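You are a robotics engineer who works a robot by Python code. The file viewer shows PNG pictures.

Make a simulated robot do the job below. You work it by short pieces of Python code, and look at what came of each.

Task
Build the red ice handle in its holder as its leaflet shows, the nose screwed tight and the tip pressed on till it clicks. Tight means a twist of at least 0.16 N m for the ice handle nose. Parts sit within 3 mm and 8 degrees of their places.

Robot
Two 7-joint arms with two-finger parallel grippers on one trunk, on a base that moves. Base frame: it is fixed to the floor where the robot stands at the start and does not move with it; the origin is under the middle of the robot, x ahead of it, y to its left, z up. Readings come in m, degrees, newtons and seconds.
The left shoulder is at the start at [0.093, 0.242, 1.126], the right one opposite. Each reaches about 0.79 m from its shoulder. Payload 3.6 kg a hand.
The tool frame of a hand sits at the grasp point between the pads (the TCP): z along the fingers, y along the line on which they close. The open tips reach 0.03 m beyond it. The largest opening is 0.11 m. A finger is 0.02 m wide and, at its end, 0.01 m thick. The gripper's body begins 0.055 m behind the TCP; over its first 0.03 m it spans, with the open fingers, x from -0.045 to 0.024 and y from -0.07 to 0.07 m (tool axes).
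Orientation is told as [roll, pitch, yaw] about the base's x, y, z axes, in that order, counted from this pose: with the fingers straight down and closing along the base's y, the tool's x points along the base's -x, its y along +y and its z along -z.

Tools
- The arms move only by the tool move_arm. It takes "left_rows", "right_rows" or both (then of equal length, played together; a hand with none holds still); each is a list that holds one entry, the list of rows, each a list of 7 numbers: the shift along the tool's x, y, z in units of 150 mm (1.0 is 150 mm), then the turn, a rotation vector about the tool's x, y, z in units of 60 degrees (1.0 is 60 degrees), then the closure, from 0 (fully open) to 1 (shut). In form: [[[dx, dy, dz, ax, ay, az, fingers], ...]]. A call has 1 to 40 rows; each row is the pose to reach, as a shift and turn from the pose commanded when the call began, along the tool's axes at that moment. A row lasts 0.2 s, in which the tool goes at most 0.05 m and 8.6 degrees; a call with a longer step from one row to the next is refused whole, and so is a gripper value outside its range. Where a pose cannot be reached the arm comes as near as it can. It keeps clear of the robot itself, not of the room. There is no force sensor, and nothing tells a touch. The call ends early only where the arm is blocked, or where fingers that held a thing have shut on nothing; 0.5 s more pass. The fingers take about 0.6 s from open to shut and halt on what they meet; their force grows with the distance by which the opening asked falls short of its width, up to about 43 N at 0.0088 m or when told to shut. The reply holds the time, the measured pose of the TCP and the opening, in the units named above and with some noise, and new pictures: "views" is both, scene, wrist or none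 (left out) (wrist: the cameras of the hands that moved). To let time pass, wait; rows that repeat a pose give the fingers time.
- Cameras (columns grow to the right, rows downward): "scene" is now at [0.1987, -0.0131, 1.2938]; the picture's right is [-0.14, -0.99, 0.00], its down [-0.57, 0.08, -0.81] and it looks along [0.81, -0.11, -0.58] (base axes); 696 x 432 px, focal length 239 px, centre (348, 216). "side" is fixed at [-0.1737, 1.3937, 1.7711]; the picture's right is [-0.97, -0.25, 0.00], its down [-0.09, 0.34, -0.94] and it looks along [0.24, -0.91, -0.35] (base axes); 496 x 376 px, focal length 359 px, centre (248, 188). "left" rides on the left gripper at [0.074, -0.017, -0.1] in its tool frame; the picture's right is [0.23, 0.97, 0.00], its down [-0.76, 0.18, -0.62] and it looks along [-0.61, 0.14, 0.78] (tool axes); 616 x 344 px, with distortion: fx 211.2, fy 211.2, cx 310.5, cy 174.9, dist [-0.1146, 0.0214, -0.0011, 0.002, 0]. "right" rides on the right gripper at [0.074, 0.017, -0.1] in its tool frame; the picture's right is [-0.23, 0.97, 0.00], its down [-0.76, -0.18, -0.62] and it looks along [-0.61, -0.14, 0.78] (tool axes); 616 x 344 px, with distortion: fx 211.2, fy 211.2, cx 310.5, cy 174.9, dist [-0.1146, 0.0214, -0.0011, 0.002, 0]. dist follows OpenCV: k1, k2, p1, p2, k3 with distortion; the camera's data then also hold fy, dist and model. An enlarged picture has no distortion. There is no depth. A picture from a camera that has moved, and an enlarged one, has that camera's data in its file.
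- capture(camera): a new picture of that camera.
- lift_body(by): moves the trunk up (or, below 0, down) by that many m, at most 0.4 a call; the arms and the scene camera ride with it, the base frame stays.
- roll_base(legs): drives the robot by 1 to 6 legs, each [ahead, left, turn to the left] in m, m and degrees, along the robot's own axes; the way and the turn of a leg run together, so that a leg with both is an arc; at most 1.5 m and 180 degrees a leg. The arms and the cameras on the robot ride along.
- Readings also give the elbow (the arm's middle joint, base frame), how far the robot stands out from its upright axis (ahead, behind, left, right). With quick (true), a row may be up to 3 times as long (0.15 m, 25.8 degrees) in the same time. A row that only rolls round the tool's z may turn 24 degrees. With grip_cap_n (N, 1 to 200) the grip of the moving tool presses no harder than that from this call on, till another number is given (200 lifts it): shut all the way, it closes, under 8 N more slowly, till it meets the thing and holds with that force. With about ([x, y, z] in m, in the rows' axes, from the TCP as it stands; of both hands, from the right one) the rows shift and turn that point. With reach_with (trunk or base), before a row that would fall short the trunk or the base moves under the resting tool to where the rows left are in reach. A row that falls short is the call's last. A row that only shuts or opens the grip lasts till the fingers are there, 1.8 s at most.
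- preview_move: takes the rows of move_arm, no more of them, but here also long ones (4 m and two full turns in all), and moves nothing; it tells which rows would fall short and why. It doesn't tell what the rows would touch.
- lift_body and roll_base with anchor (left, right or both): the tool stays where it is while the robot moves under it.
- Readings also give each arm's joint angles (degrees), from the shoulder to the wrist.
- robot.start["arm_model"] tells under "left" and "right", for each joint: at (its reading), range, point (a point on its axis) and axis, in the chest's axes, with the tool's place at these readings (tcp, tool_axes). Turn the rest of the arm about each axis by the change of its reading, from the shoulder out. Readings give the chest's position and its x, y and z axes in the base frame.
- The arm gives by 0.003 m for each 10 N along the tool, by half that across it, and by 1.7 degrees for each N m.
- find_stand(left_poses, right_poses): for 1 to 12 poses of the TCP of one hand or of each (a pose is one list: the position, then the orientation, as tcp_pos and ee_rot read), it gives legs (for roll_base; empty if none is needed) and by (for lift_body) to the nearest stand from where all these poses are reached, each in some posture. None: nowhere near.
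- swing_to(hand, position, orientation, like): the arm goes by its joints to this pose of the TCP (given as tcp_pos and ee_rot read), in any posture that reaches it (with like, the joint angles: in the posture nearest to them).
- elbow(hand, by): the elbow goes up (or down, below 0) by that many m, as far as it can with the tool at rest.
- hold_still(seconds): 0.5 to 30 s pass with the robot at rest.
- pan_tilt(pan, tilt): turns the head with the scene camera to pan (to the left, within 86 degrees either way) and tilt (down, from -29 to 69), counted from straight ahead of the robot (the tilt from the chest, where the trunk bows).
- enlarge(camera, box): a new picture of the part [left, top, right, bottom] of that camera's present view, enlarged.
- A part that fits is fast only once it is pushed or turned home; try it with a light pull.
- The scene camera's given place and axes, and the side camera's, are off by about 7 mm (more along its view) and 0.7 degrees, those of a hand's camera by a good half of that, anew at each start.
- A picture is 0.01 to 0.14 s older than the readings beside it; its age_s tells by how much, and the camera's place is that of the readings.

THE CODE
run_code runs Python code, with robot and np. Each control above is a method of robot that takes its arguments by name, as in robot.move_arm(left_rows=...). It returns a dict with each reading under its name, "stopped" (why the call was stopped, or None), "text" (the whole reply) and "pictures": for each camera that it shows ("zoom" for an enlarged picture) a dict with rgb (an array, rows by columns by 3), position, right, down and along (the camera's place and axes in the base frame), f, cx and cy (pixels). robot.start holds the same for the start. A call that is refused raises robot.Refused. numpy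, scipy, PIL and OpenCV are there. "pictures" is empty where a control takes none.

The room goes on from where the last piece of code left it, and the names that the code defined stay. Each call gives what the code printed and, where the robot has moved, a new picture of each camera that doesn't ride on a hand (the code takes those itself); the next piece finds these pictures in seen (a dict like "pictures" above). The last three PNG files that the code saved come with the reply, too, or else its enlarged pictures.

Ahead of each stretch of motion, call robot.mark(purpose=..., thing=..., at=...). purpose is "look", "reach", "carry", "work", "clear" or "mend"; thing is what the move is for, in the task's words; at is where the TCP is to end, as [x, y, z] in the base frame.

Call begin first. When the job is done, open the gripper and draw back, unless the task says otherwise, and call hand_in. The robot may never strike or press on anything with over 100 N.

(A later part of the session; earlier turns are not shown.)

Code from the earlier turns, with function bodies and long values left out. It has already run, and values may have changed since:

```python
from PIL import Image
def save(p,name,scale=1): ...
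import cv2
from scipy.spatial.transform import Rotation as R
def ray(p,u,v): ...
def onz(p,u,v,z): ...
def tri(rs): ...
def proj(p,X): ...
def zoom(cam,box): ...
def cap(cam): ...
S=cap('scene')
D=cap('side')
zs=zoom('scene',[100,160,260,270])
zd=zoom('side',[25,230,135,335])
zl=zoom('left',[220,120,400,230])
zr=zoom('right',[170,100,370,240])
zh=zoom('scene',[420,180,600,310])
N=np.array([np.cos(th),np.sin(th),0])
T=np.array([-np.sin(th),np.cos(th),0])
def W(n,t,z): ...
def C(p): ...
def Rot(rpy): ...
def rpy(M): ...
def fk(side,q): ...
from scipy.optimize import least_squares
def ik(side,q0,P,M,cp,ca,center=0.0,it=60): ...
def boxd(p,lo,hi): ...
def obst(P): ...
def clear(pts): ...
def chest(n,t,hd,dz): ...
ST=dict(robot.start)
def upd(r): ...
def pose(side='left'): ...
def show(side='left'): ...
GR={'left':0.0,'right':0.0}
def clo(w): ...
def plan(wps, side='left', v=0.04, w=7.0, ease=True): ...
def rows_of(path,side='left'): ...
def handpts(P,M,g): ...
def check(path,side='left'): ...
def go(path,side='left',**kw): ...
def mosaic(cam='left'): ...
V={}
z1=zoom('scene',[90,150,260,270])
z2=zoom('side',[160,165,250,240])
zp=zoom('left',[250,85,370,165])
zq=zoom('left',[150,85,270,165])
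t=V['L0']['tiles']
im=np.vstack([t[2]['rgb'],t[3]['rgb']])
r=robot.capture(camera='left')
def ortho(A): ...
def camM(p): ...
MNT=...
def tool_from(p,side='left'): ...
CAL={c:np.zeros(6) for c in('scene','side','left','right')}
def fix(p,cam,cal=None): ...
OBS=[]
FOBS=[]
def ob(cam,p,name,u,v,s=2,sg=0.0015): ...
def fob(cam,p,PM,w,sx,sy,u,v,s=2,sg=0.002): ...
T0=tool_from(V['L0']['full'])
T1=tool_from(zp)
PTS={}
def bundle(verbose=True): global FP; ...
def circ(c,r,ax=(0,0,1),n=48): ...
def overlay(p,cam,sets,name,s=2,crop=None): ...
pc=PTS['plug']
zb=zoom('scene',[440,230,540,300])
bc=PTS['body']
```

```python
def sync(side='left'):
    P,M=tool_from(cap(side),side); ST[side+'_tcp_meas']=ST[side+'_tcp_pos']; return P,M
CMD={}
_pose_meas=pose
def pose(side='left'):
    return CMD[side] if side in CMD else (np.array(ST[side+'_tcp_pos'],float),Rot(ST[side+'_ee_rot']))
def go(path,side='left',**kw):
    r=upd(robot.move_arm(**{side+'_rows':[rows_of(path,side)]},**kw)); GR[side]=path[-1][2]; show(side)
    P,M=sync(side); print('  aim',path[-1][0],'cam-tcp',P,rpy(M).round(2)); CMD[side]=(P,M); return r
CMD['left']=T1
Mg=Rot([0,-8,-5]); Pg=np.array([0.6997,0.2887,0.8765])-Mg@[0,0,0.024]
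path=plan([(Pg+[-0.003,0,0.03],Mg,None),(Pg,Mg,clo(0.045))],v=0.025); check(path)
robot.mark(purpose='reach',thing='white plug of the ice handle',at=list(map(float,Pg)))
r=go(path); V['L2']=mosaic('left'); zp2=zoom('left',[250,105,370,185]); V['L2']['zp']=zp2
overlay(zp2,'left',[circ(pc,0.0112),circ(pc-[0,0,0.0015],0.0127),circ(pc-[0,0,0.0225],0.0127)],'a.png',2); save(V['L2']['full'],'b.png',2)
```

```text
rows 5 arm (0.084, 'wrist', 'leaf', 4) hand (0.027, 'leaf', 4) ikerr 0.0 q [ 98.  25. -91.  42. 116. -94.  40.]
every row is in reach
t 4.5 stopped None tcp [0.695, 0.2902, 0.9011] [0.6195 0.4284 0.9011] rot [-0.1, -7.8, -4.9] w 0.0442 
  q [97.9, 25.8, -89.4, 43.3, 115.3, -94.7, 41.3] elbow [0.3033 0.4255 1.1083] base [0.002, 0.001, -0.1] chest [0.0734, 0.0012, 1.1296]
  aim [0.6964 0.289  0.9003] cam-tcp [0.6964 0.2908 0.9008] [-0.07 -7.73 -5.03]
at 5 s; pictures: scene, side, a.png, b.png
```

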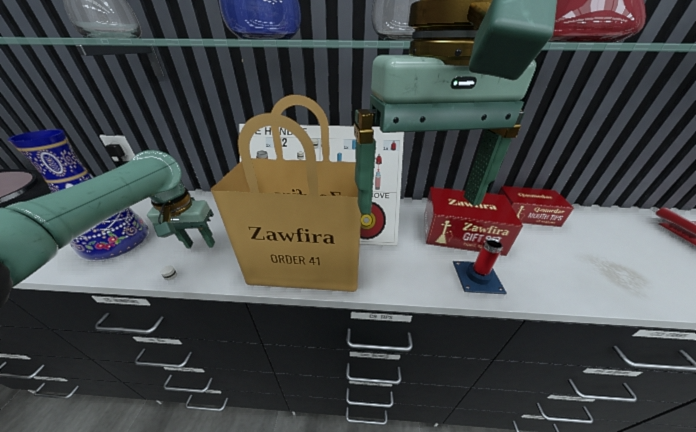

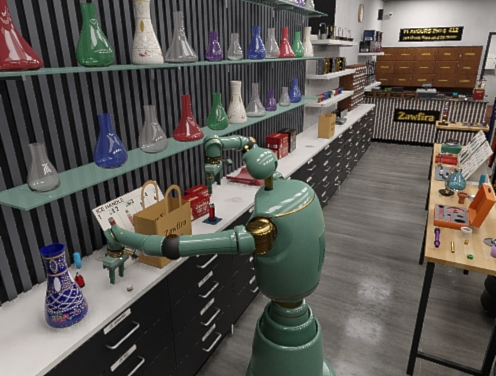

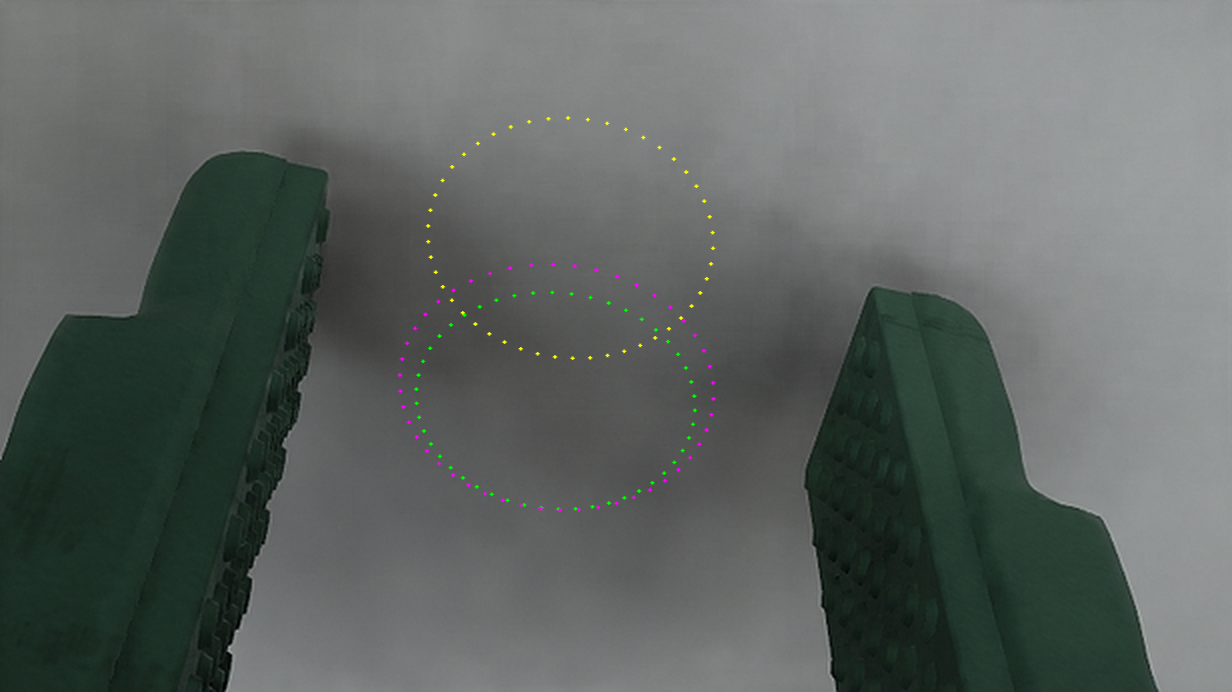

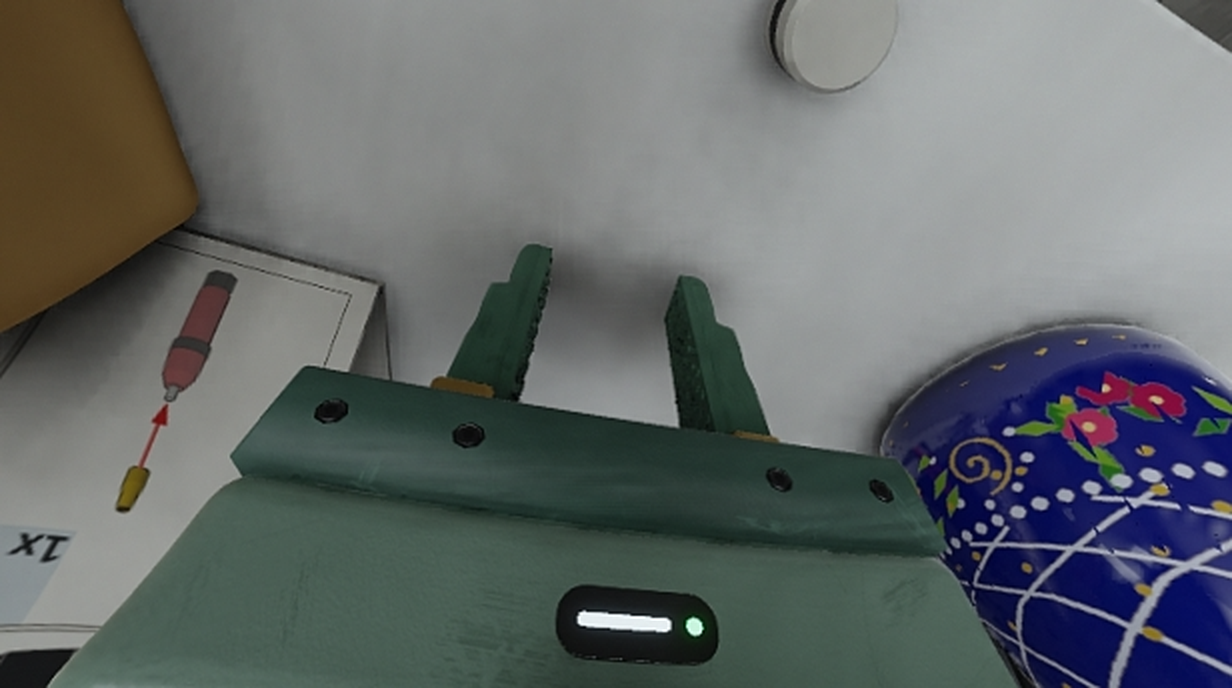

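```python
za=zoom('left',[350,0,480,73]); zq2=zoom('left',[80,110,220,210]); z4=zoom('scene',[130,200,250,290])
save(za,'a.png',2); overlay(zq2,'left',[[PTS['lfr'],PTS['lc']]],'b.png',2)
T2=CMD['left']
overlay(z4,'scene',[[T2[0]+T2[1]@[sx*0.0097,sy*0.023,0.03] for sx in(-1,1) for sy in(-1,1)],circ(pc,0.0112)],'c.png',2)
```

```text
at 5 s; pictures: a.png, b.png, c.png
```

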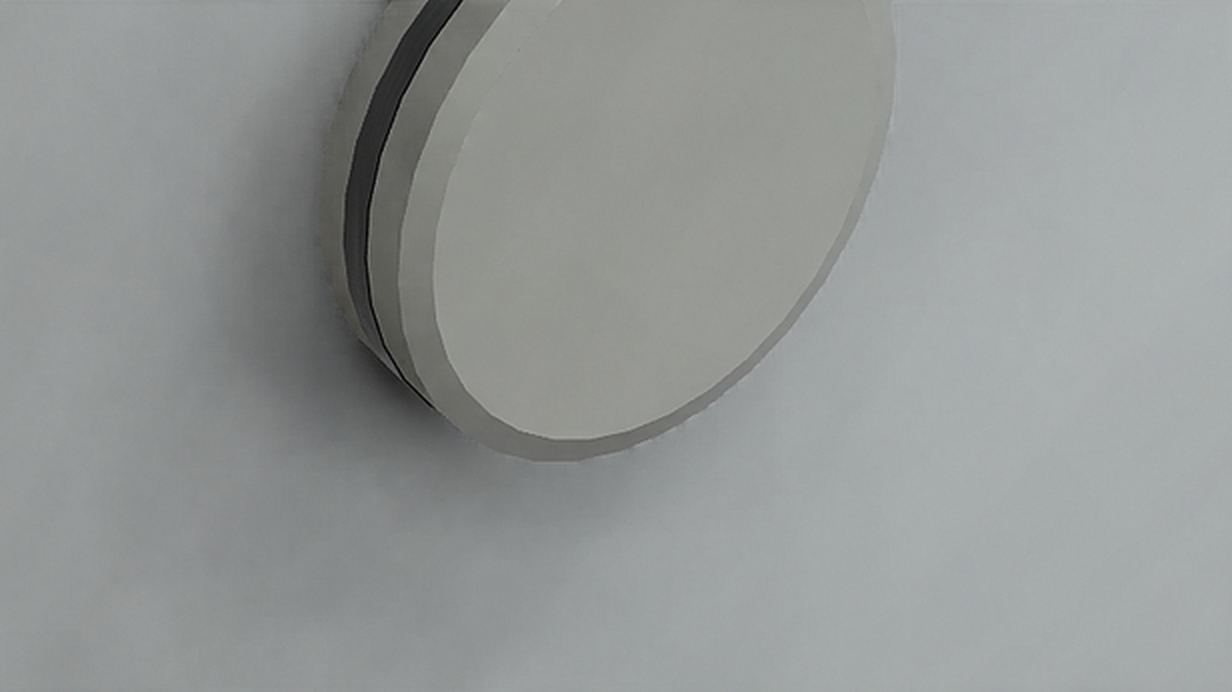

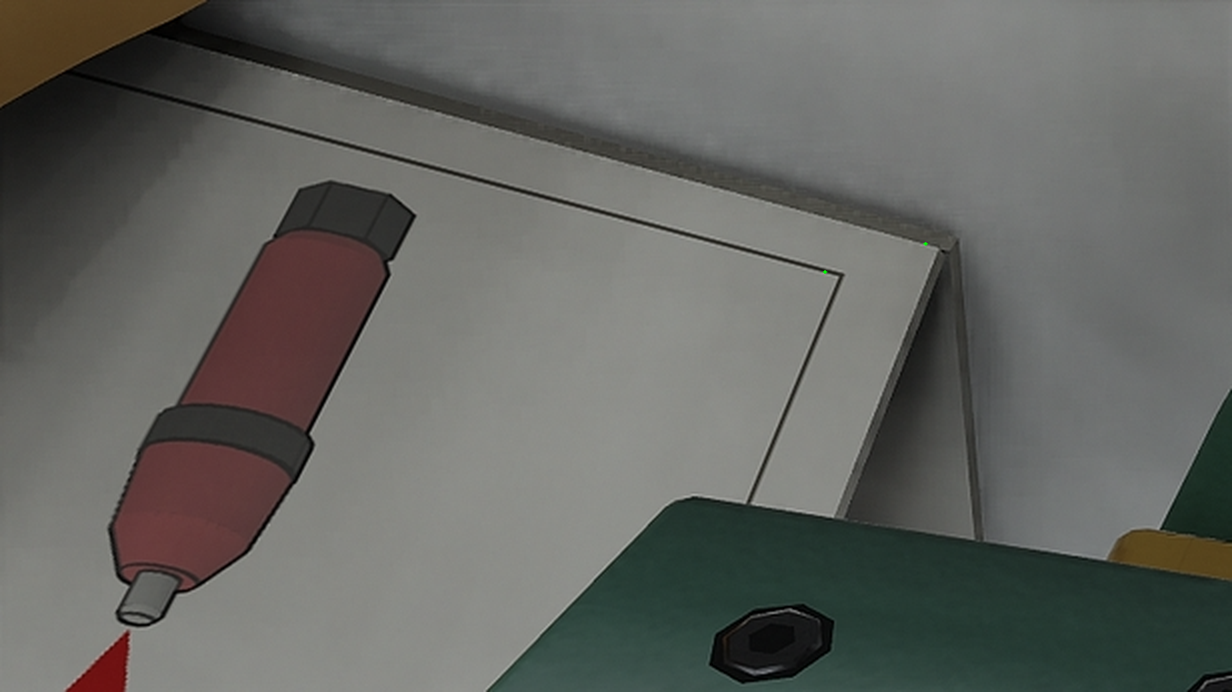

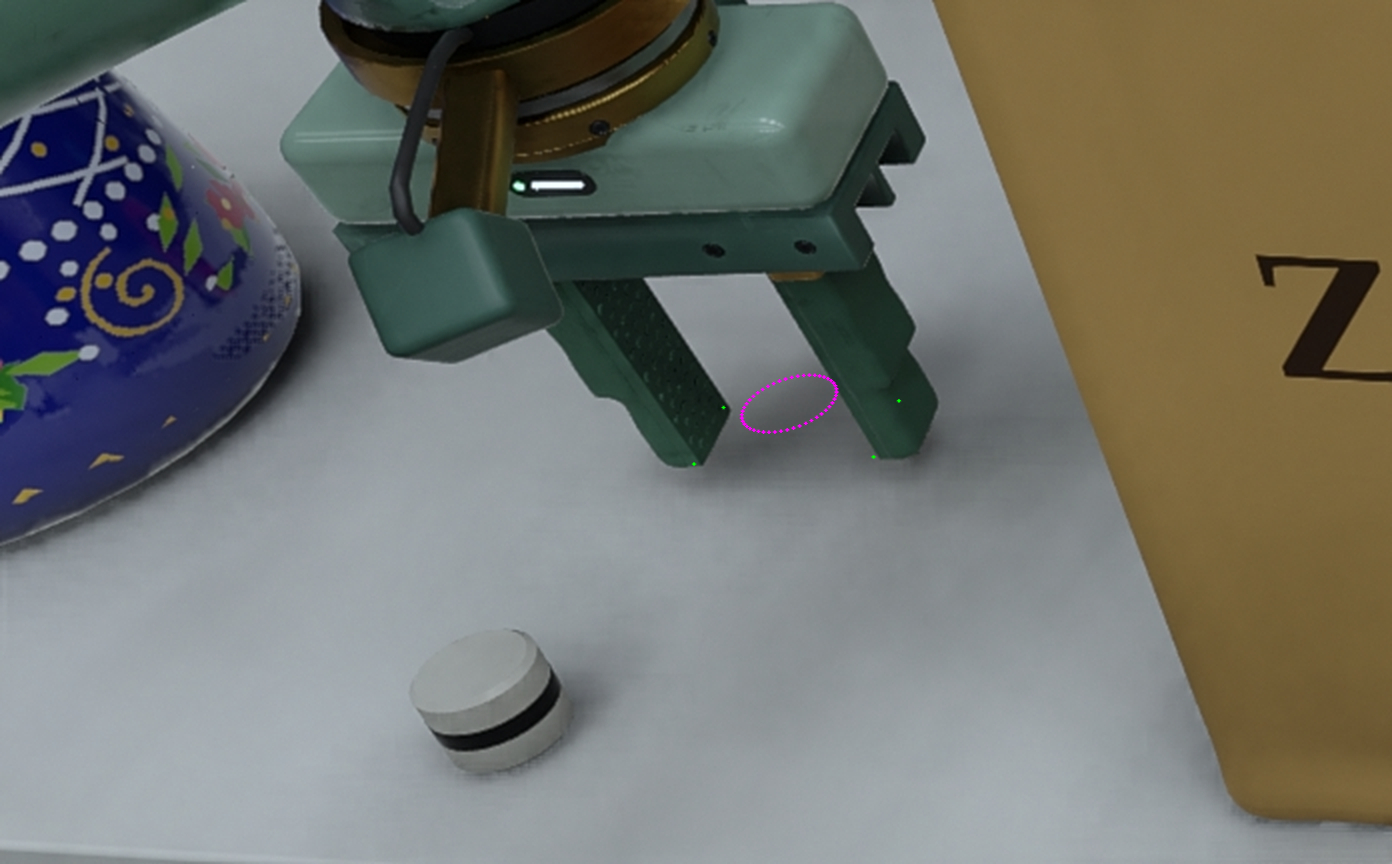

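```python
def fitcirc(p,cam,pts,z,s=2):
    q=fix(p,cam); P=np.array([onz(q,(u+0.5)/s-0.5,(v+0.5)/s-0.5,z) for u,v in pts])[:,:2]
    A=np.c_[2*P,np.ones(len(P))]; x=np.linalg.lstsq(A,(P**2).sum(1),rcond=None)[0]; r=np.sqrt(x[2]+x[:2]@x[:2]); c=np.r_[x[:2],z]
    return c,r,np.abs(np.linalg.norm(P-x[:2],axis=1)-r).max(),(proj(q,c)[0]+0.5)*s-0.5
f1=fitcirc(za,'left',[(466,118),(440,210),(434,290),(450,360),(492,416),(565,439),(650,422),(750,352),(820,262),(868,170)],0.882); print(f1)
ob('left',za,'plug2',*f1[3],sg=0.003); ob('scene',z4,'plug2',475,671)
ob('left',zq2,'lfr',843,275);ob('left',zq2,'lc',938,250)
fob('scene',z4,T2,0.0447,1,1,702,464);fob('scene',z4,T2,0.0447,-1,1,730,410);fob('scene',z4,T2,0.0447,1,-1,877,457)
def vkey(p): return tuple(np.round(p['position'],4))
VW={}
def bundle(names_show=None):
    global FP
    names=sorted({o[2] for o in OBS}); cams=list(CAL)
    vk=sorted({vkey(o[1]) for o in OBS if o[0]!='side'}); tk=sorted({tuple(o[2][0].round(4)) for o in FOBS if o[0]=='scene'})
    x0=np.r_[np.concatenate([CAL[c] for c in cams]),[0.009,0.0005,0.03],np.concatenate([PTS[n] if n in PTS else tri([ray(fix(o[1],o[0]),o[3],o[4]) for o in OBS if o[2]==n])[0] for n in names]),np.zeros(6*len(vk)+3*len(tk))]
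    k1=27+3*len(names);k2=k1+6*len(vk)
    def res(x):
        cal={c:x[6*i:6*i+6] for i,c in enumerate(cams)}; fp=x[24:27]; P=dict(zip(names,x[27:k1].reshape(-1,3))); r=[]
        dv=dict(zip(vk,x[k1:k2].reshape(-1,6))); dt=dict(zip(tk,x[k2:].reshape(-1,3)))
        for c,p,n,u,v,sg in OBS: r+=list((proj(fix(p,c,{c:cal[c]+dv.get(vkey(p),0)}),P[n])[0]-[u,v])/p['f']/sg)
        for c,p,(Pt,M),w,sx,sy,u,v,sg in FOBS: r+=list((proj(fix(p,c,cal),Pt+(dt[tuple(Pt.round(4))] if c=='scene' else 0)+M@[sx*fp[0],sy*(w/2+fp[1]),fp[2]])[0]-[u,v])/p['f']/sg)
        for c in cams:
            k=1 if c in('scene','side') else 0.55
            r+=list(cal[c][:3]/(0.006*k))+list(cal[c][3:]/np.radians(0.6*k))
        r+=list((fp-[0.009,0.0005,0.03])/[0.002,0.0005,0.0007])
        r+=list((x[k1:k2].reshape(-1,6)/([0.0006]*3+[0.0015]*3)).ravel())+list(x[k2:]/0.0007)
        return np.array(r)
    s=least_squares(res,x0,x_scale=0.001,max_nfev=8); x=s.x; cov=np.sqrt(np.diag(np.linalg.inv(s.jac.T@s.jac)))
    for i,c in enumerate(cams):
        CAL[c]=x[6*i:6*i+6]; print(c,(CAL[c][:3]*1000).round(1),np.degrees(CAL[c][3:]).round(2),'+-',(cov[6*i:6*i+3]*1000).round(1),np.degrees(cov[6*i+3:6*i+6]).round(2))
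    FP=x[24:27]; print('finger',FP); VW.update(zip(vk,x[k1:k2].reshape(-1,6)))
    for i,n in enumerate(names):
        PTS[n]=x[27+3*i:30+3*i]
        if names_show is None or n in names_show: print(n,PTS[n],cov[27+3*i:30+3*i],C(PTS[n]))
    r=s.fun[:2*(len(OBS)+len(FOBS))].reshape(-1,2); lab=[(o[0],o[2]) for o in OBS]+[(o[0],o[3],o[4],o[5]) for o in FOBS]
    print('rms',np.sqrt((r**2).mean()),[(l,e.round(1)) for l,e in zip(lab,r) if np.abs(e).max()>1.5])
bundle()
Sf=fix(S,'scene');Df=fix(D,'side');zdf=fix(zd,'side'); zt=0.86
for n,(u,v) in dict(edgeL=(0,557),edgeM=(700,601),edgeR=(1390,640),bagFL=(492,568),bagFR=(714,583),wallL=(330,380),wallR=(1200,413),vaseF=(200,519),leafR=(795,490),boxFL=(853,486),boxFR=(1013,511),nose=(388,436)).items():
    print(n,C(onz(Sf,u/2,v/2,zt)))
for n,(u,v) in dict(blue=(488,268),nose=(500,398),leafback=(606,210),vase=(400,600)).items():
    print(n,C(onz(zdf,u/2,v/2,zt)))
print('bag top FL',C(tri([ray(Sf,425/2,379/2),ray(Df,465/3,664/3)])[0]))
print('handle',C(tri([ray(Sf,545/2,228/2),ray(fix(z2,'side'),185/2,198/2)])[0]))
print('leaf top L',C(tri([ray(Sf,479/2,248/2),ray(Df,275/3,628/3)])[0]))
print('vase top',C(tri([ray(Sf,35,133),ray(zdf,298/2,135/2)])[0]))
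o,d1=ray(Sf,0,41);_,d2=ray(Sf,690,47); n=np.cross(d1,d2)
for uv in [(78,627),(600,432),(300,545)]:
    o2,d=ray(Df,uv[0]/3,uv[1]/3); print('shelf',C(o2+d*((o-o2)@n)/(d@n)))
```

```text
(array([0.6134, 0.332 , 0.882 ]), np.float64(0.011405916373933346), np.float64(0.000193425999566791), array([647.17  , 197.7396]))
scene [-0.1  0.7 -5.2] [-0.6   0.8   0.21] +- [3.  1.7 2.5] [0.21 0.17 0.27]
side [-1.9  0.  -1. ] [-0.52 -0.25  0.48] +- [5.7 5.7 5.7] [0.21 0.18 0.34]
left [ 3.5  1.2 -3. ] [ 0.02 -0.04  0.1 ] +- [0.6 0.7 1. ] [0.17 0.19 0.14]
right [0.7 0.7 1.2] [-0.03  0.09 -0.09] +- [2.8 2.8 3. ] [0.28 0.28 0.3 ]
finger [0.0097 0.0006 0.0302]
bBL [ 0.55  -0.339  0.866] [0.0057 0.0069 0.0077] [ 0.6085 -0.2172  0.866 ]
bFL [ 0.4806 -0.3228  0.8669] [0.0043 0.0066 0.0076] [ 0.5372 -0.2158  0.8669]
bFR [ 0.4661 -0.3927  0.8658] [0.0043 0.0083 0.0085] [ 0.5376 -0.2872  0.8658]
body [ 0.5057 -0.3643  0.965 ] [0.0053 0.0081 0.0071] [ 0.5703 -0.2512  0.965 ]
lc [0.7217 0.1951 0.8617] [0.0017 0.0012 0.0022] [0.6654 0.3409 0.8617]
lfr [0.7223 0.186  0.8683] [0.0016 0.0012 0.002 ] [0.6679 0.3321 0.8683]
nosetop [0.8366 0.3515 0.924 ] [0.0028 0.0019 0.0024] [0.7452 0.5178 0.924 ]
plug [0.7004 0.2896 0.8814] [0.0016 0.0007 0.0022] [0.6249 0.4289 0.8814]
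plug2 [0.6133 0.3315 0.8813] [0.0008 0.0012 0.0026] [0.531  0.4518 0.8813]
rms 0.3470702289806164 []
edgeL [0.5014 0.8305 0.86  ]
edgeM [0.4918 0.0385 0.86  ]
edgeR [ 0.4885 -0.6373  0.86  ]
bagFL [0.5199 0.2713 0.86  ]
bagFR [0.5149 0.0245 0.86  ]
wallL [0.9079 0.7283 0.86  ]
wallR [ 0.8966 -0.7702  0.86  ]
vaseF [0.5703 0.6584 0.86  ]
leafR [ 0.668  -0.0793  0.86  ]
boxFL [ 0.6807 -0.1582  0.86  ]
boxFR [ 0.6459 -0.3516  0.86  ]
nose [0.7505 0.527  0.86  ]
blue [0.866  0.4248 0.86  ]
nose [0.7445 0.517  0.86  ]
leafback [0.8531 0.3428 0.86  ]
vase [0.6455 0.662  0.86  ]
bag top FL [0.5244 0.2702 1.0972]
handle [0.5091 0.1416 1.2222]
leaf top L [0.8158 0.3429 1.1245]
vase top [0.6318 0.6676 1.1467]
shelf [0.684  0.6914 1.2941]
shelf [ 0.6634 -0.3031  1.2929]
shelf [0.6748 0.3918 1.2938]
at 5 s; pictures: none, as the robot has not moved
```

```python
def obst(P):
    p=np.stack([P@N,P@T,P[:,2]],1); o={}
    o['wall']=0.895-p[:,0]
    o['shelf']=boxd(p,[0.66,-2,1.28],[0.9,0.70,1.55])
    o['bag']=boxd(p,[0.51,0.02,0.8],[0.65,0.275,1.10])
    o['handles']=boxd(p,[0.505,0.08,0.8],[0.65,0.21,1.23])
    o['leaf']=np.min([boxd(p,[0.663+0.15*s,-0.08,0.8],[0.855 if s==0 else 0.83,0.343,0.862+0.265*s]) for s in np.linspace(0,1,21)],0)
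    o['vase']=np.min([np.hypot(np.maximum(np.hypot(p[:,0]-0.64,p[:,1]-0.668)-r,0),np.maximum(p[:,2]-z,0)) for r,z in[(0.085,0.93),(0.065,0.98),(0.045,1.15)]],0)
    o['box']=boxd(p,[0.645,-0.37,0.8],[0.80,-0.15,0.97])
    return o
def go(path,side='left',trust=0.35,**kw):
    r=upd(robot.move_arm(**{side+'_rows':[rows_of(path,side)]},**kw)); GR[side]=path[-1][2]; show(side)
    P,M=sync(side); Pm=(P+np.array(ST[side+'_tcp_pos']))/2; Mm=ortho(M+Rot(ST[side+'_ee_rot'])); Pa,Ma=path[-1][:2]
    print('  aim',Pa,'err mm',((Pm-Pa)*1000).round(1),'cam-tcp',P,'rot err',R.from_matrix(Mm@Ma.T).as_rotvec(degrees=True).round(2))
    if r['stopped']: CMD[side]=(Pm,Mm); print(r['text'])
    else: CMD[side]=(Pa+trust*(Pm-Pa),ortho(Ma+trust*(Mm-Ma)))
    return r
CMD['left']=(Pg+0.5*((T2[0]+np.array(ST['left_tcp_pos']))/2-Pg),ortho(Mg+T2[1]))
pc=np.array([0.6134,0.3317,0.8815]); Mg=Rot([0,0,-5]); Pg=pc+[0,0,-0.012+0.03]
p0=pose()[0]
path=plan([(p0+[-0.03,0.015,0.03],[0,-5,-5],clo(0.05)),(Pg+[0.002,-0.001,0.028],Mg,None),(Pg,Mg,None)],v=0.028); check(path)
robot.mark(purpose='reach',thing='white plug of the ice handle',at=list(map(float,Pg)))
r=go(path); V['L3']=mosaic('left'); zp3=zoom('left',[250,105,370,185]); V['L3']['zp']=zp3
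overlay(zp3,'left',[circ(pc,0.0114),circ(pc-[0,0,0.0015],0.0128),circ(pc-[0,0,0.0225],0.0128)],'a.png',2); save(V['L3']['full'],'b.png',2)
```

```text
rows 6 arm (0.097, 'wrist', 'bag', 0) hand (0.059, 'leaf', 0) ikerr 0.0 q [  99.   42.  -92.   68.  122. -103.   53.]
every row is in reach
t 6.1 stopped None tcp [0.612, 0.3313, 0.8994] [0.5297 0.4513 0.8994] rot [0.2, -0.3, -4.9] w 0.0489 
  q [99.8, 42.9, -93.7, 69.4, 122.0, -102.1, 53.4] elbow [0.2437 0.4948 1.1181] base [0.002, 0.001, -0.1] chest [0.074, 0.0001, 1.1305]
  aim [0.6134 0.3317 0.8995] err mm [-0.8 -0.9 -0.2] cam-tcp [0.6133 0.3304 0.8991] rot err [ 0.2  -0.23  0.08]
at 6 s; pictures: scene, side, a.png, b.png
```

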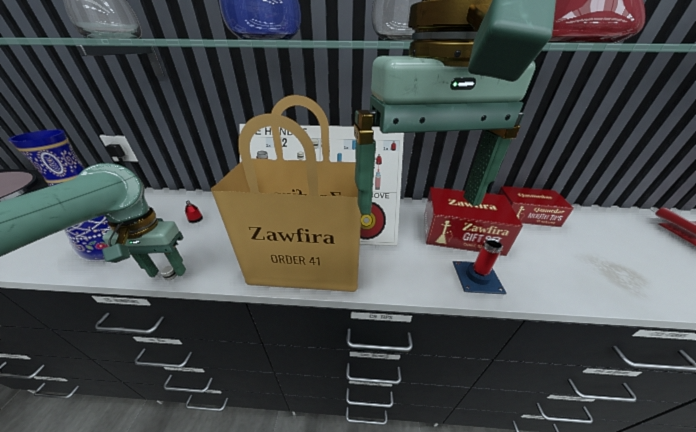

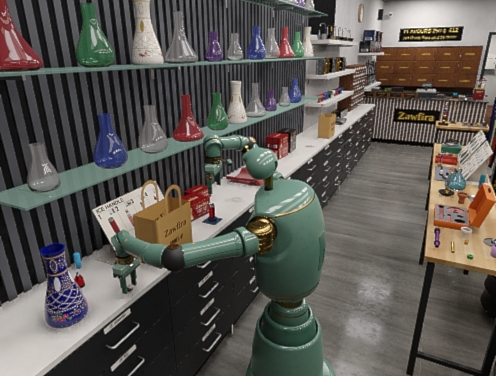

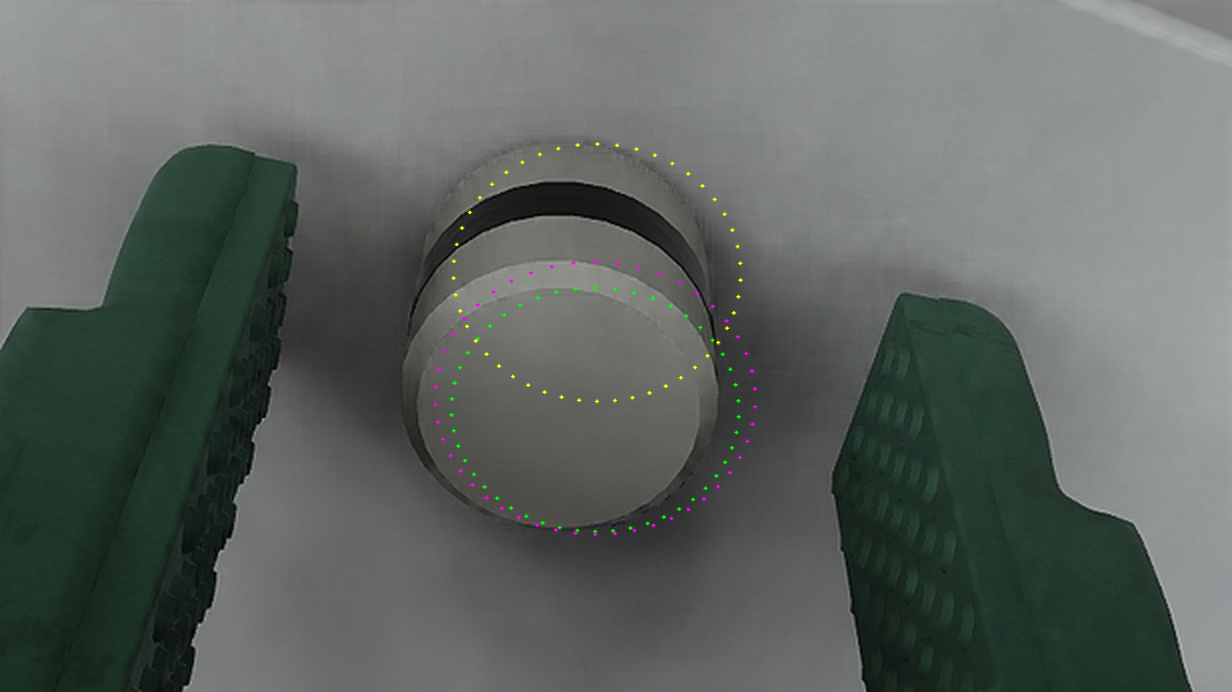

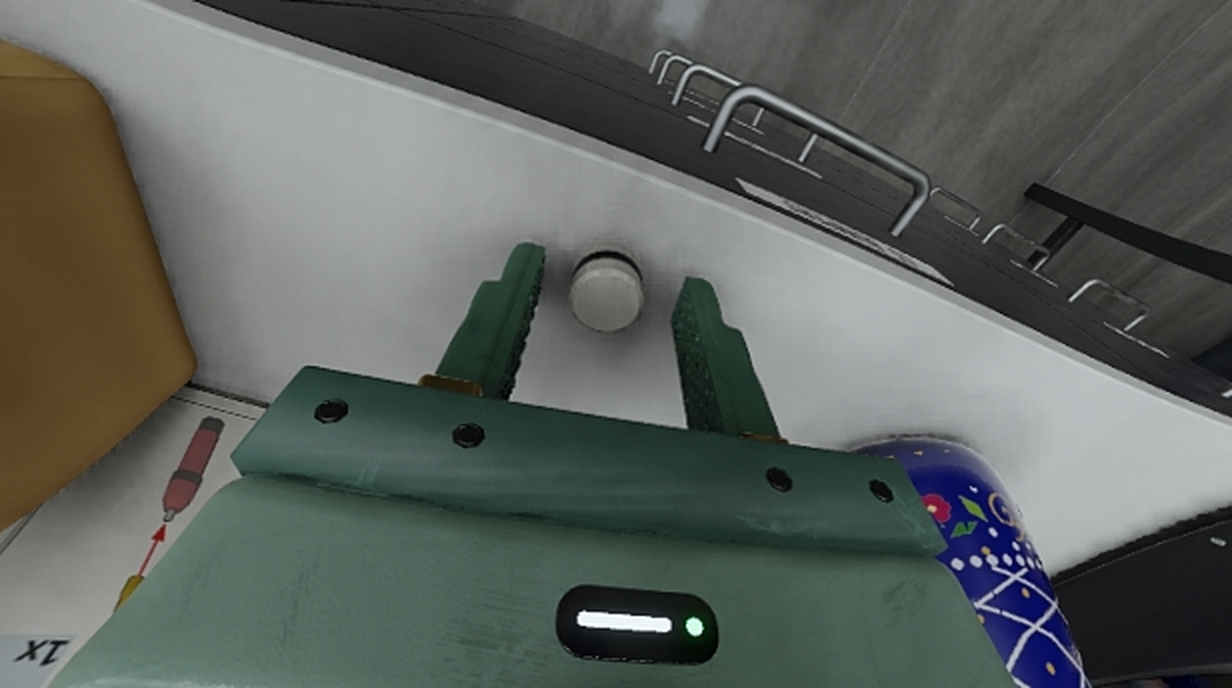

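```python
def grip(g,side='left',**kw):
    r=upd(robot.move_arm(**{side+'_rows':[[[0,0,0,0,0,0,float(g)]]]},**kw)); GR[side]=g; show(side); return r
T3=tool_from(zp3); z5=zoom('scene',[120,220,220,290]); save(z5,'b.png',2)
r=grip(1.0,grip_cap_n=20)
zp4=zoom('left',[250,105,370,185]); T4=tool_from(zp4); print(T3[0],T4[0])
def toolc(Tm,x,y,z,r,ax=(0,0,1)): return circ(Tm[0]+Tm[1]@[x,y,z],r,Tm[1]@np.array(ax,float))
overlay(zp4,'left',[toolc(T4,0,0,0.018,0.0114),toolc(T4,0,0,0.0195,0.0128),toolc(T4,0,0,0.0405,0.0128)],'a.png',2)
```

```text
t 8.0 stopped None tcp [0.6133, 0.3309, 0.9006] [0.5311 0.4512 0.9006] rot [0.3, 0.1, -5.0] w 0.0242 
  q [99.8, 42.6, -93.7, 68.8, 122.2, -102.4, 53.3] elbow [0.2471 0.4947 1.1159] base [0.002, 0.001, -0.1] chest [0.0739, 0.0, 1.1306]
[0.6133 0.3304 0.8991] [0.6134 0.3316 0.9   ]
at 8 s; pictures: scene, side, b.png, a.png
```

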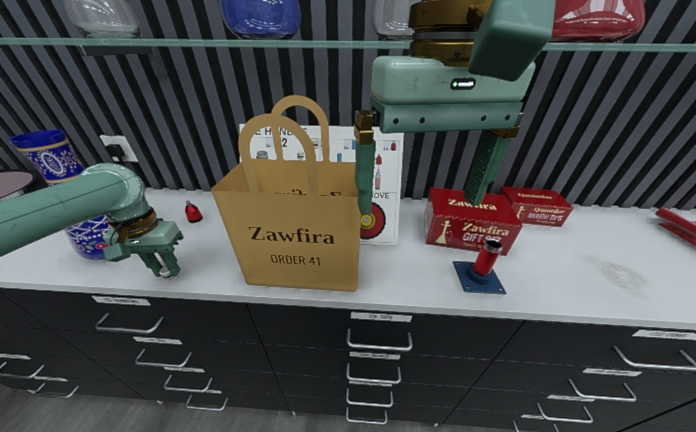

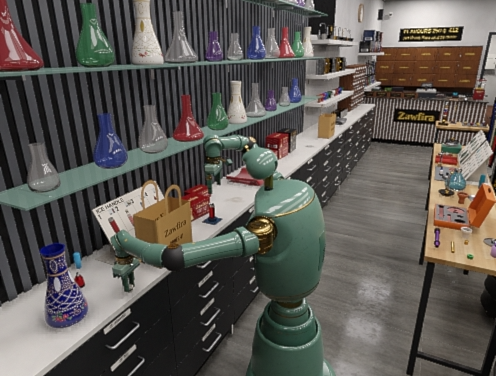

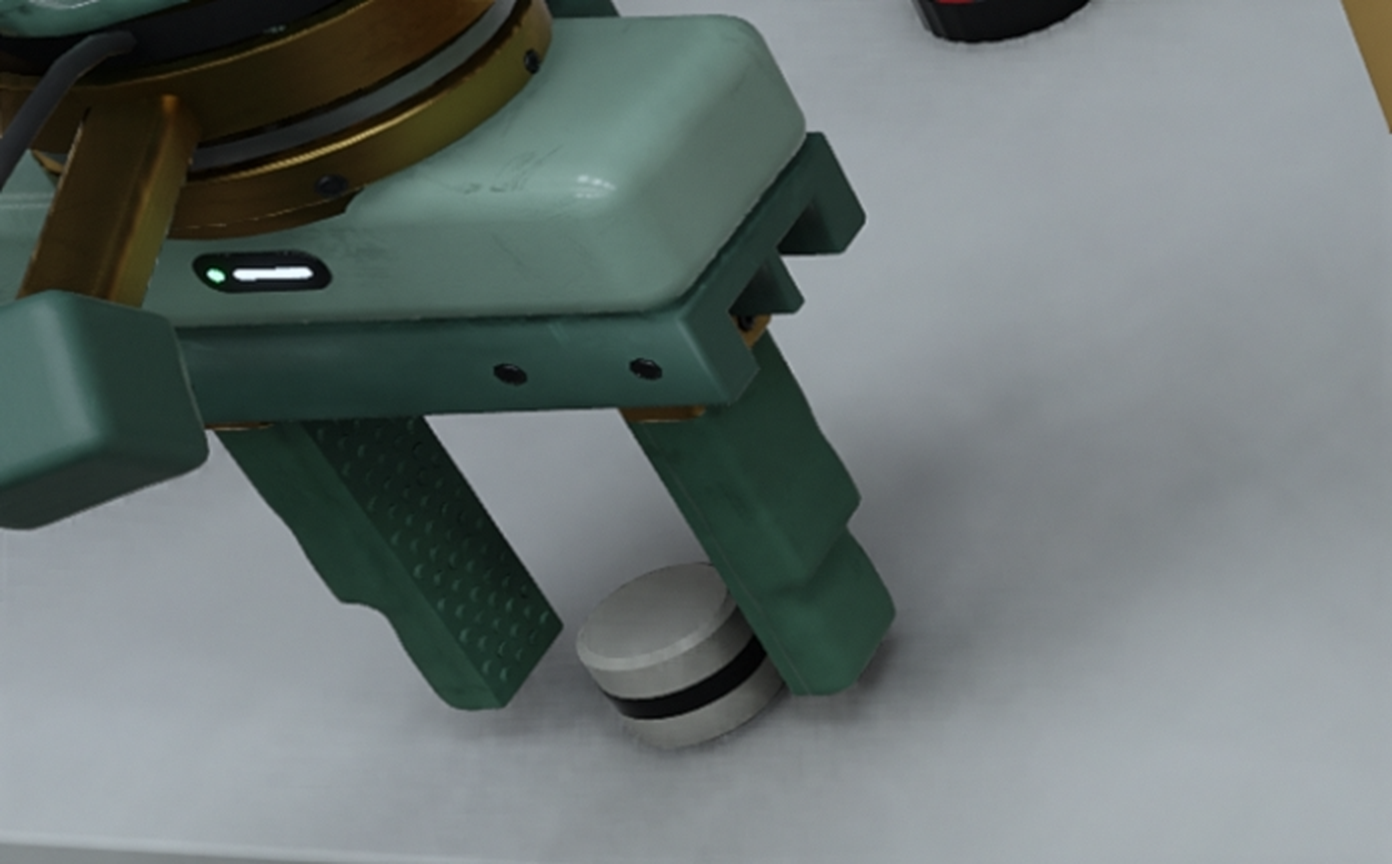

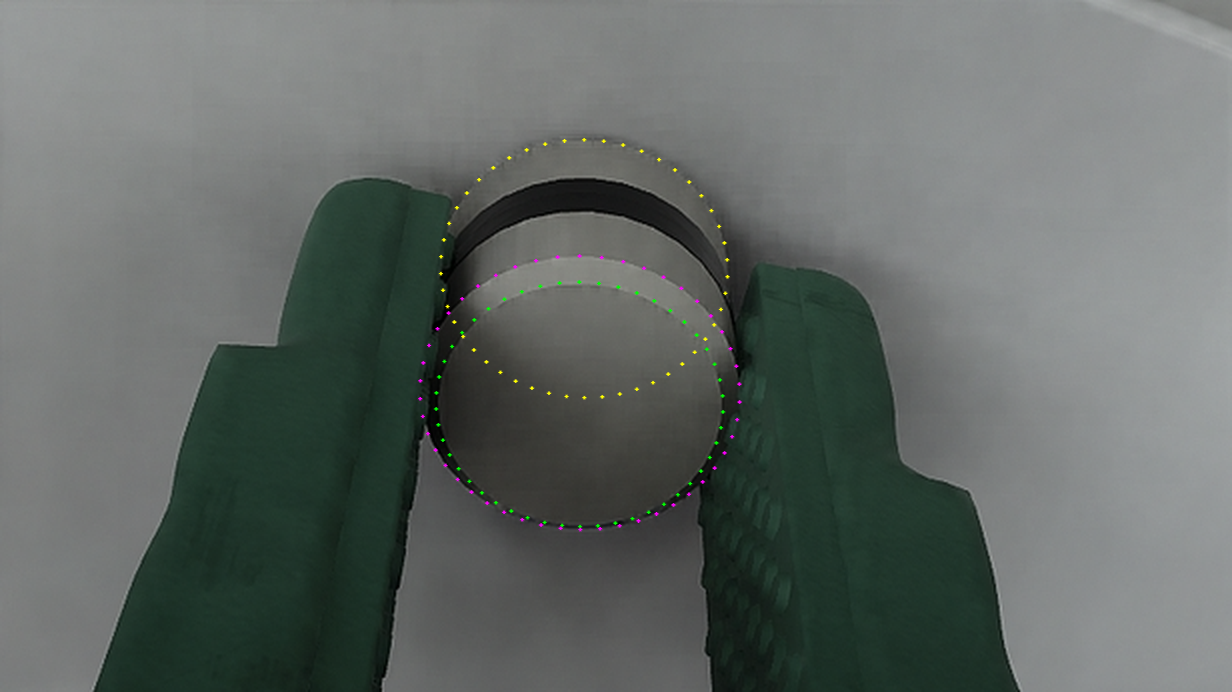

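```python
print('table leg',C(onz(Df,1230/3,1122/3,0)),C(onz(Df,1264/3,792/3,0)), C(onz(Df,1276/3,775/3,0.9)),C(onz(Df,1302/3,431/3,0.9)))
def legs_to(stands):
    x,y,h=ST['robot x, y, heading']; out=[]
    for n,t_,hd in stands:
        P=W(n,t_,0); a=np.radians(h); d=np.array([[np.cos(a),np.sin(a)],[-np.sin(a),np.cos(a)]])@(P[:2]-[x,y]); ph=np.radians(hd-h)
        if abs(hd-h)<0.7: ph=0;hd=h
        A=np.eye(2) if ph==0 else np.array([[np.sin(ph),-(1-np.cos(ph))],[1-np.cos(ph),np.sin(ph)]])/ph
        u=np.linalg.solve(A,d); out.append([float(u[0]),float(u[1]),float(hd-h)]); x,y,h=P[0],P[1],hd
    return out
def check_legs(legs):
    x,y,h=ST['robot x, y, heading']; b0=np.array([x,y,0]);h0=h; cp=np.array(ST['chest position']); ca=np.array(ST['chest axes']).T; out={}
    A={s:fk(s,ST[s+'_joint angles'])[2]@ca.T+cp for s in('left','right')}
    H={s:handpts(np.array(ST[s+'_tcp_pos']),Rot(ST[s+'_ee_rot']),clo(ST[s+'_gripper_width'])) for s in('left','right')}
    for a,l,tn in legs:
        for i in range(40):
            hh=np.radians(h+tn/80); x+=(a*np.cos(hh)-l*np.sin(hh))/40; y+=(a*np.sin(hh)+l*np.cos(hh))/40; h+=tn/40
            Q=R.from_euler('z',h-h0,degrees=True).as_matrix(); f=lambda P:(P-b0)@Q.T+[x,y,0]
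            for s in A:
                out[s+' arm']=min(out.get(s+' arm',(9,)),clear(f(A[s]))); out[s+' hand']=min(out.get(s+' hand',(9,)),min((round(float(v.min()),3),k) for k,v in obst(f(H[s])).items()))
    print(legs,out,'left tcp ends',C(f(np.array(ST['left_tcp_pos'])))); return min(v[0] for v in out.values()),f(np.array(ST['left_tcp_pos']))
def resync():
    for s in('left','right'):
        P,M=sync(s); CMD[s]=((P+np.array(ST[s+'_tcp_pos']))/2,ortho(M+Rot(ST[s+'_ee_rot'])))
def roll(legs):
    r=upd(robot.roll_base(legs=legs)); resync(); show(); print('  base nt',C(ST['robot x, y, heading'])); return r
p0=pose()[0]
path=plan([(p0+[-0.01,0,0.05],None,None),([0.41,0.335,1.07],[0,0,5],None)]); check(path)
robot.mark(purpose='carry',thing='white plug of the ice handle',at=[0.506,-0.364,1.0])
r=go(path)
legs=legs_to([(-0.04,-0.42,-27)]); m,_=check_legs(legs)
```

```text
table leg [-0.585  -0.4989  0.    ] [-0.5928 -1.7958  0.    ] [-0.5385 -0.266   0.9   ] [-0.5414 -2.6218  0.9   ]
rows 9 arm (0.117, 'wrist', 'bag', 2) hand (0.083, 'vase', 0) ikerr 0.0 q [ 135.   71. -102.  119.  154. -127.   99.]
every row is in reach
t 10.3 stopped None tcp [0.4082, 0.335, 1.0699] [0.3296 0.4125 1.0699] rot [0.2, -0.1, 4.7] w 0.0242 
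  q [134.5, 71.1, -101.3, 119.1, 154.4, -127.9, 99.3] elbow [0.0886 0.5577 1.1887] base [0.002, 0.001, -0.1] chest [0.0738, 0.0001, 1.1306]
  aim [0.41  0.335 1.07 ] err mm [-0.9 -0.1 -0.1] cam-tcp [0.4101 0.3348 1.0699] rot err [ 0.2  -0.09 -0.27]
[[-0.03061510009135149, -0.42627331489516923, -26.9]] {'left arm': (0.024, 'wrist', 'handles'), 'left hand': (0.024, 'handles'), 'right arm': (0.132, 'wrist', 'handles'), 'right hand': (0.083, 'handles')} left tcp ends [ 0.4384 -0.2017  1.0699]
at 10 s; pictures: scene, side
```

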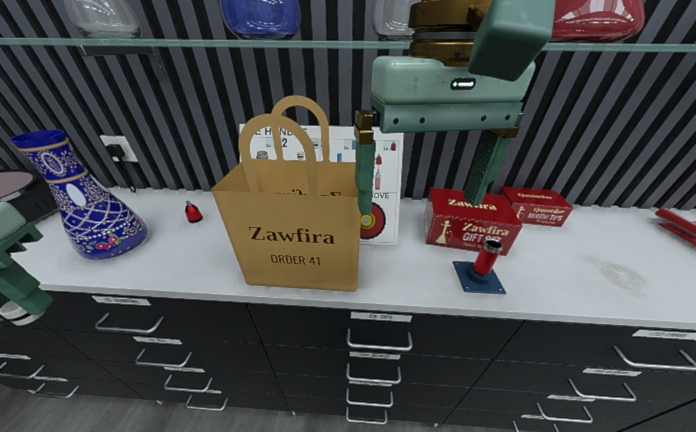

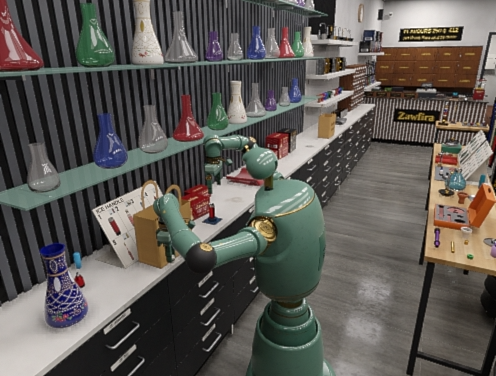

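```python
V['L4']=mosaic('left'); V['S1']=dict(full=cap('scene'),tiles=[zoom('scene',[0,110,232,254])])
legs=legs_to([(-0.07,-0.43,-27)]); m,_=check_legs(legs)
if m>0.035:
    r=roll(legs)
    save(zoom('scene',[0,110,300,300]),'a.png',2); V['L5']=mosaic('left'); save(V['L5']['full'],'b.png',2); V['R1']=mosaic('right'); save(V['R1']['full'],'c.png',2)
```

```text
[[-0.06060834024849467, -0.4371810396267386, -26.9]] {'left arm': (0.041, 'wrist', 'handles'), 'left hand': (0.045, 'handles'), 'right arm': (0.133, 'wrist', 'handles'), 'right hand': (0.083, 'handles')} left tcp ends [ 0.4084 -0.2117  1.0699]
t 13.6 stopped None tcp [0.3562, -0.297, 1.0716] [ 0.4102 -0.2165  1.0716] rot [-0.1, 0.0, -22.7] w 0.0242 
  q [134.5, 71.2, -101.3, 118.8, 154.6, -128.0, 99.1] elbow [0.2613 0.025  1.1915] base [-0.1628, -0.4061, -27.6] chest [-0.0969, -0.4404, 1.131]
  base nt [ -0.0748  -0.4311 -27.6   ]
at 14 s; pictures: scene, side, a.png, b.png, c.png
```

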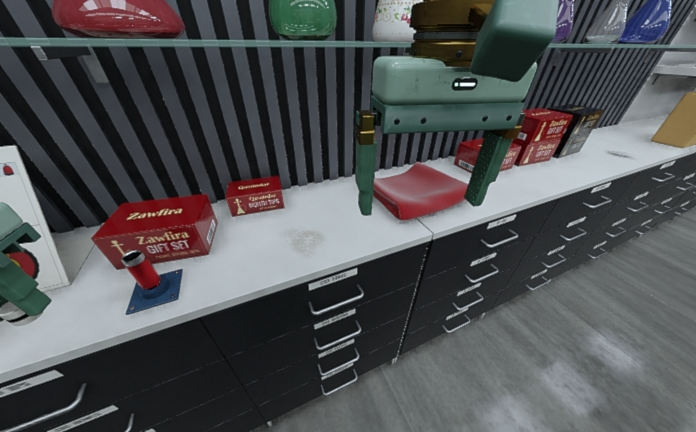

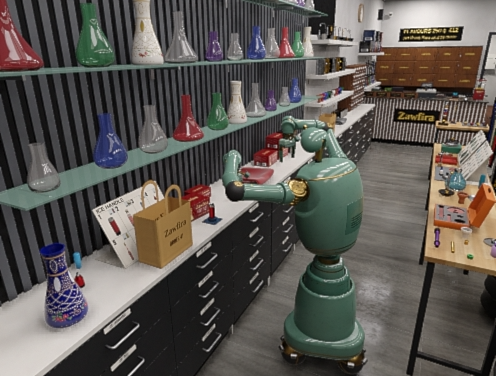

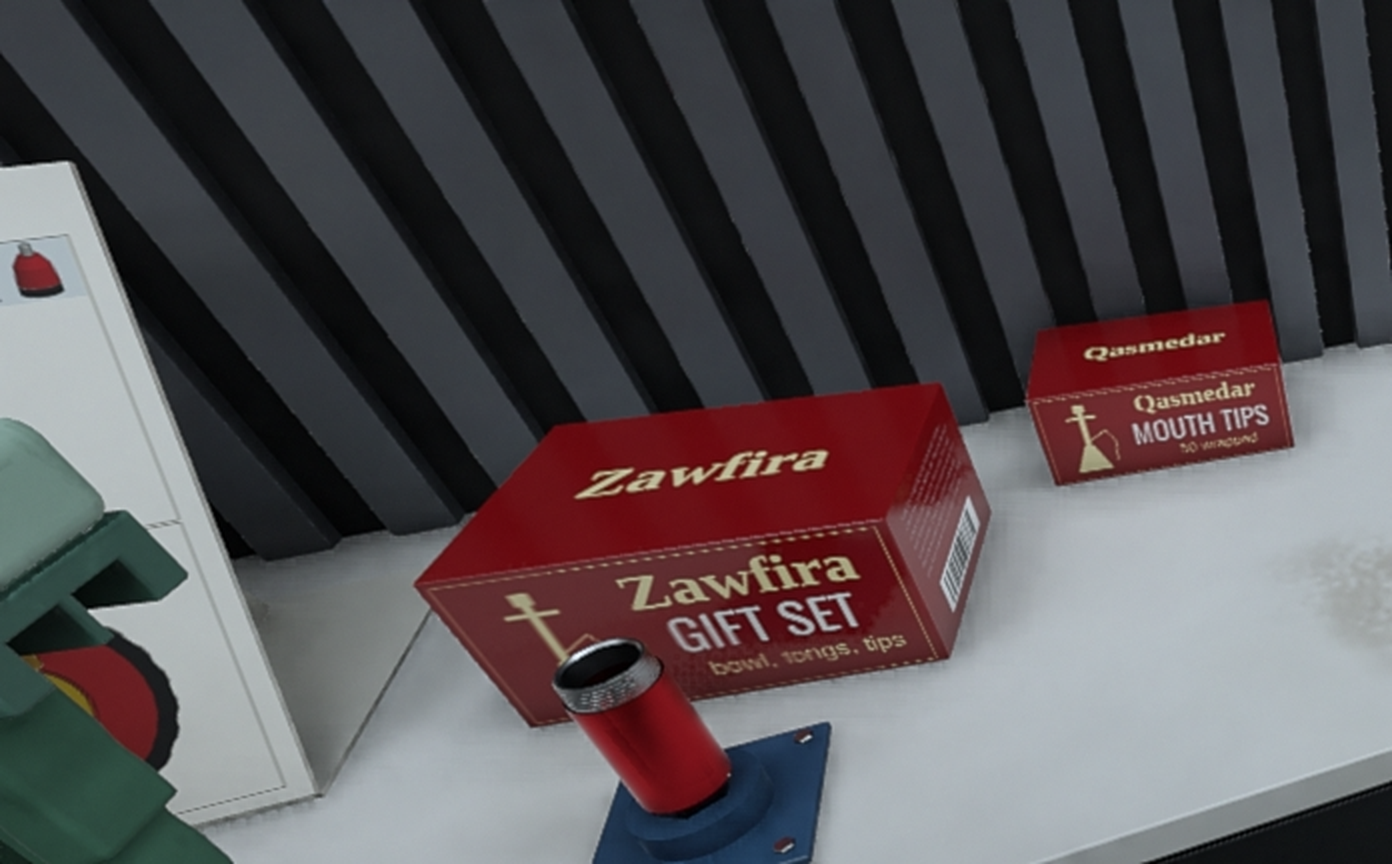

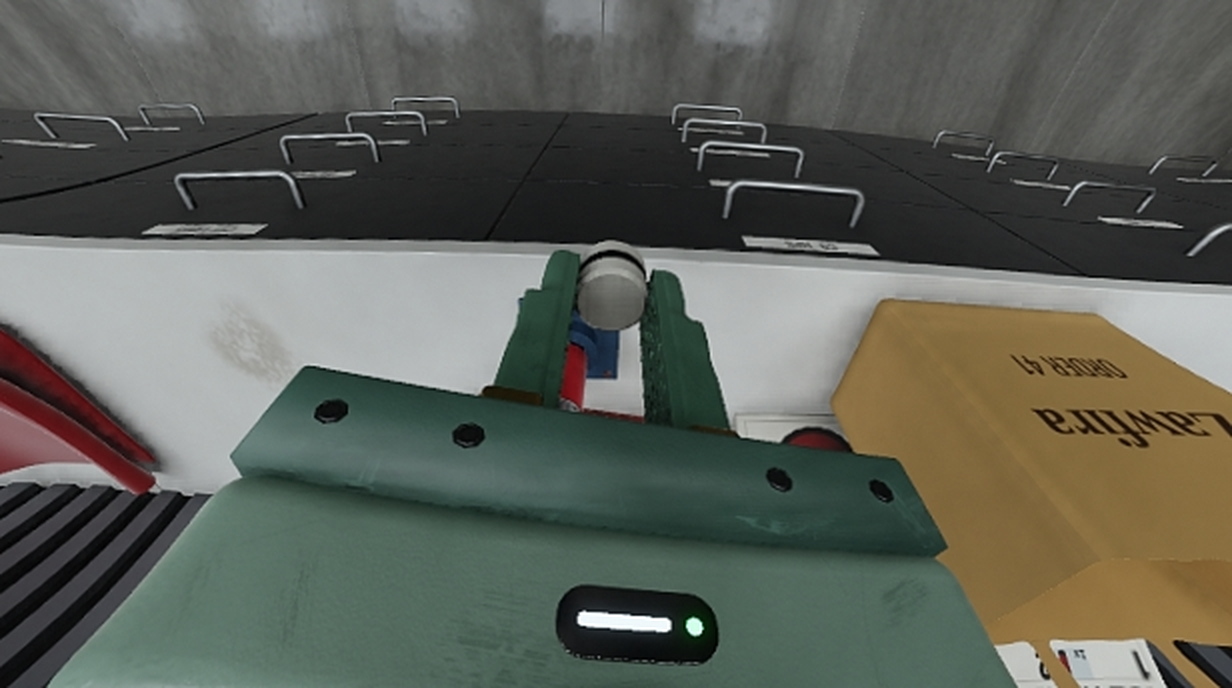

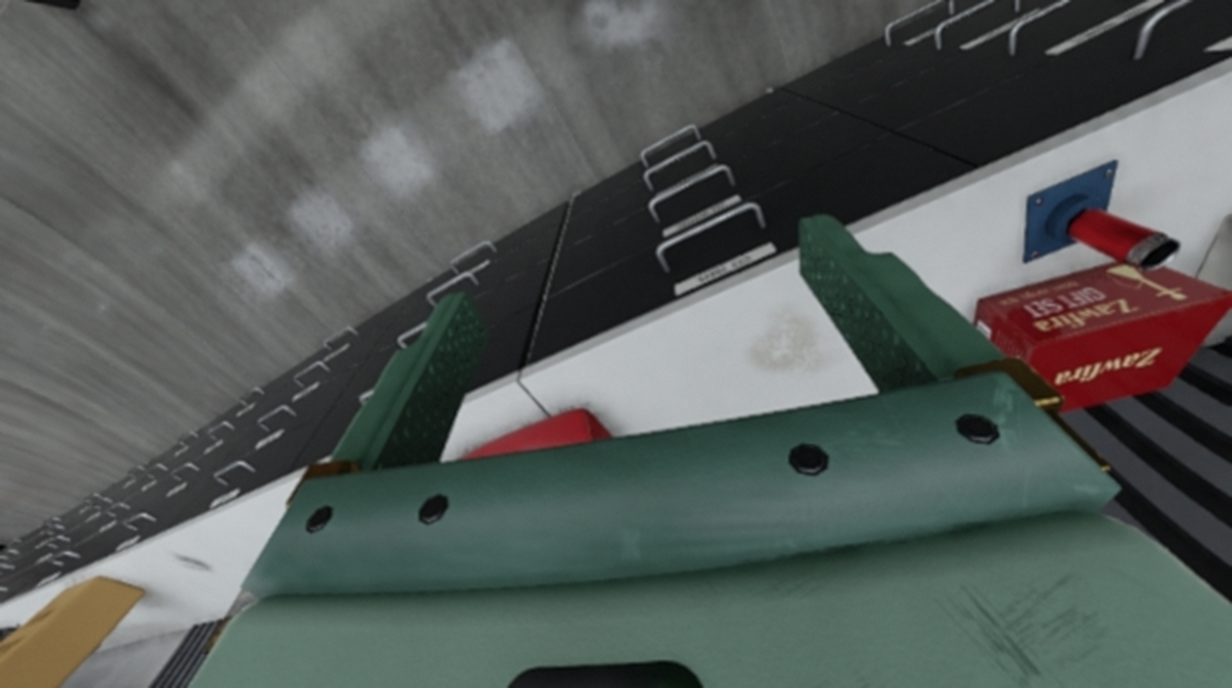

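```python
zb1=zoom('scene',[95,240,215,320]); overlay(zb1,'scene',[circ(PTS['body'],0.0135),[PTS[k] for k in('bBL','bFL','bFR')]],'a.png',2)
save(zoom('side',[410,190,496,275]),'b.png',2)
save(V['S1']['tiles'][0],'c.png',2)
```

```text
at 14 s; pictures: a.png, b.png, c.png
```

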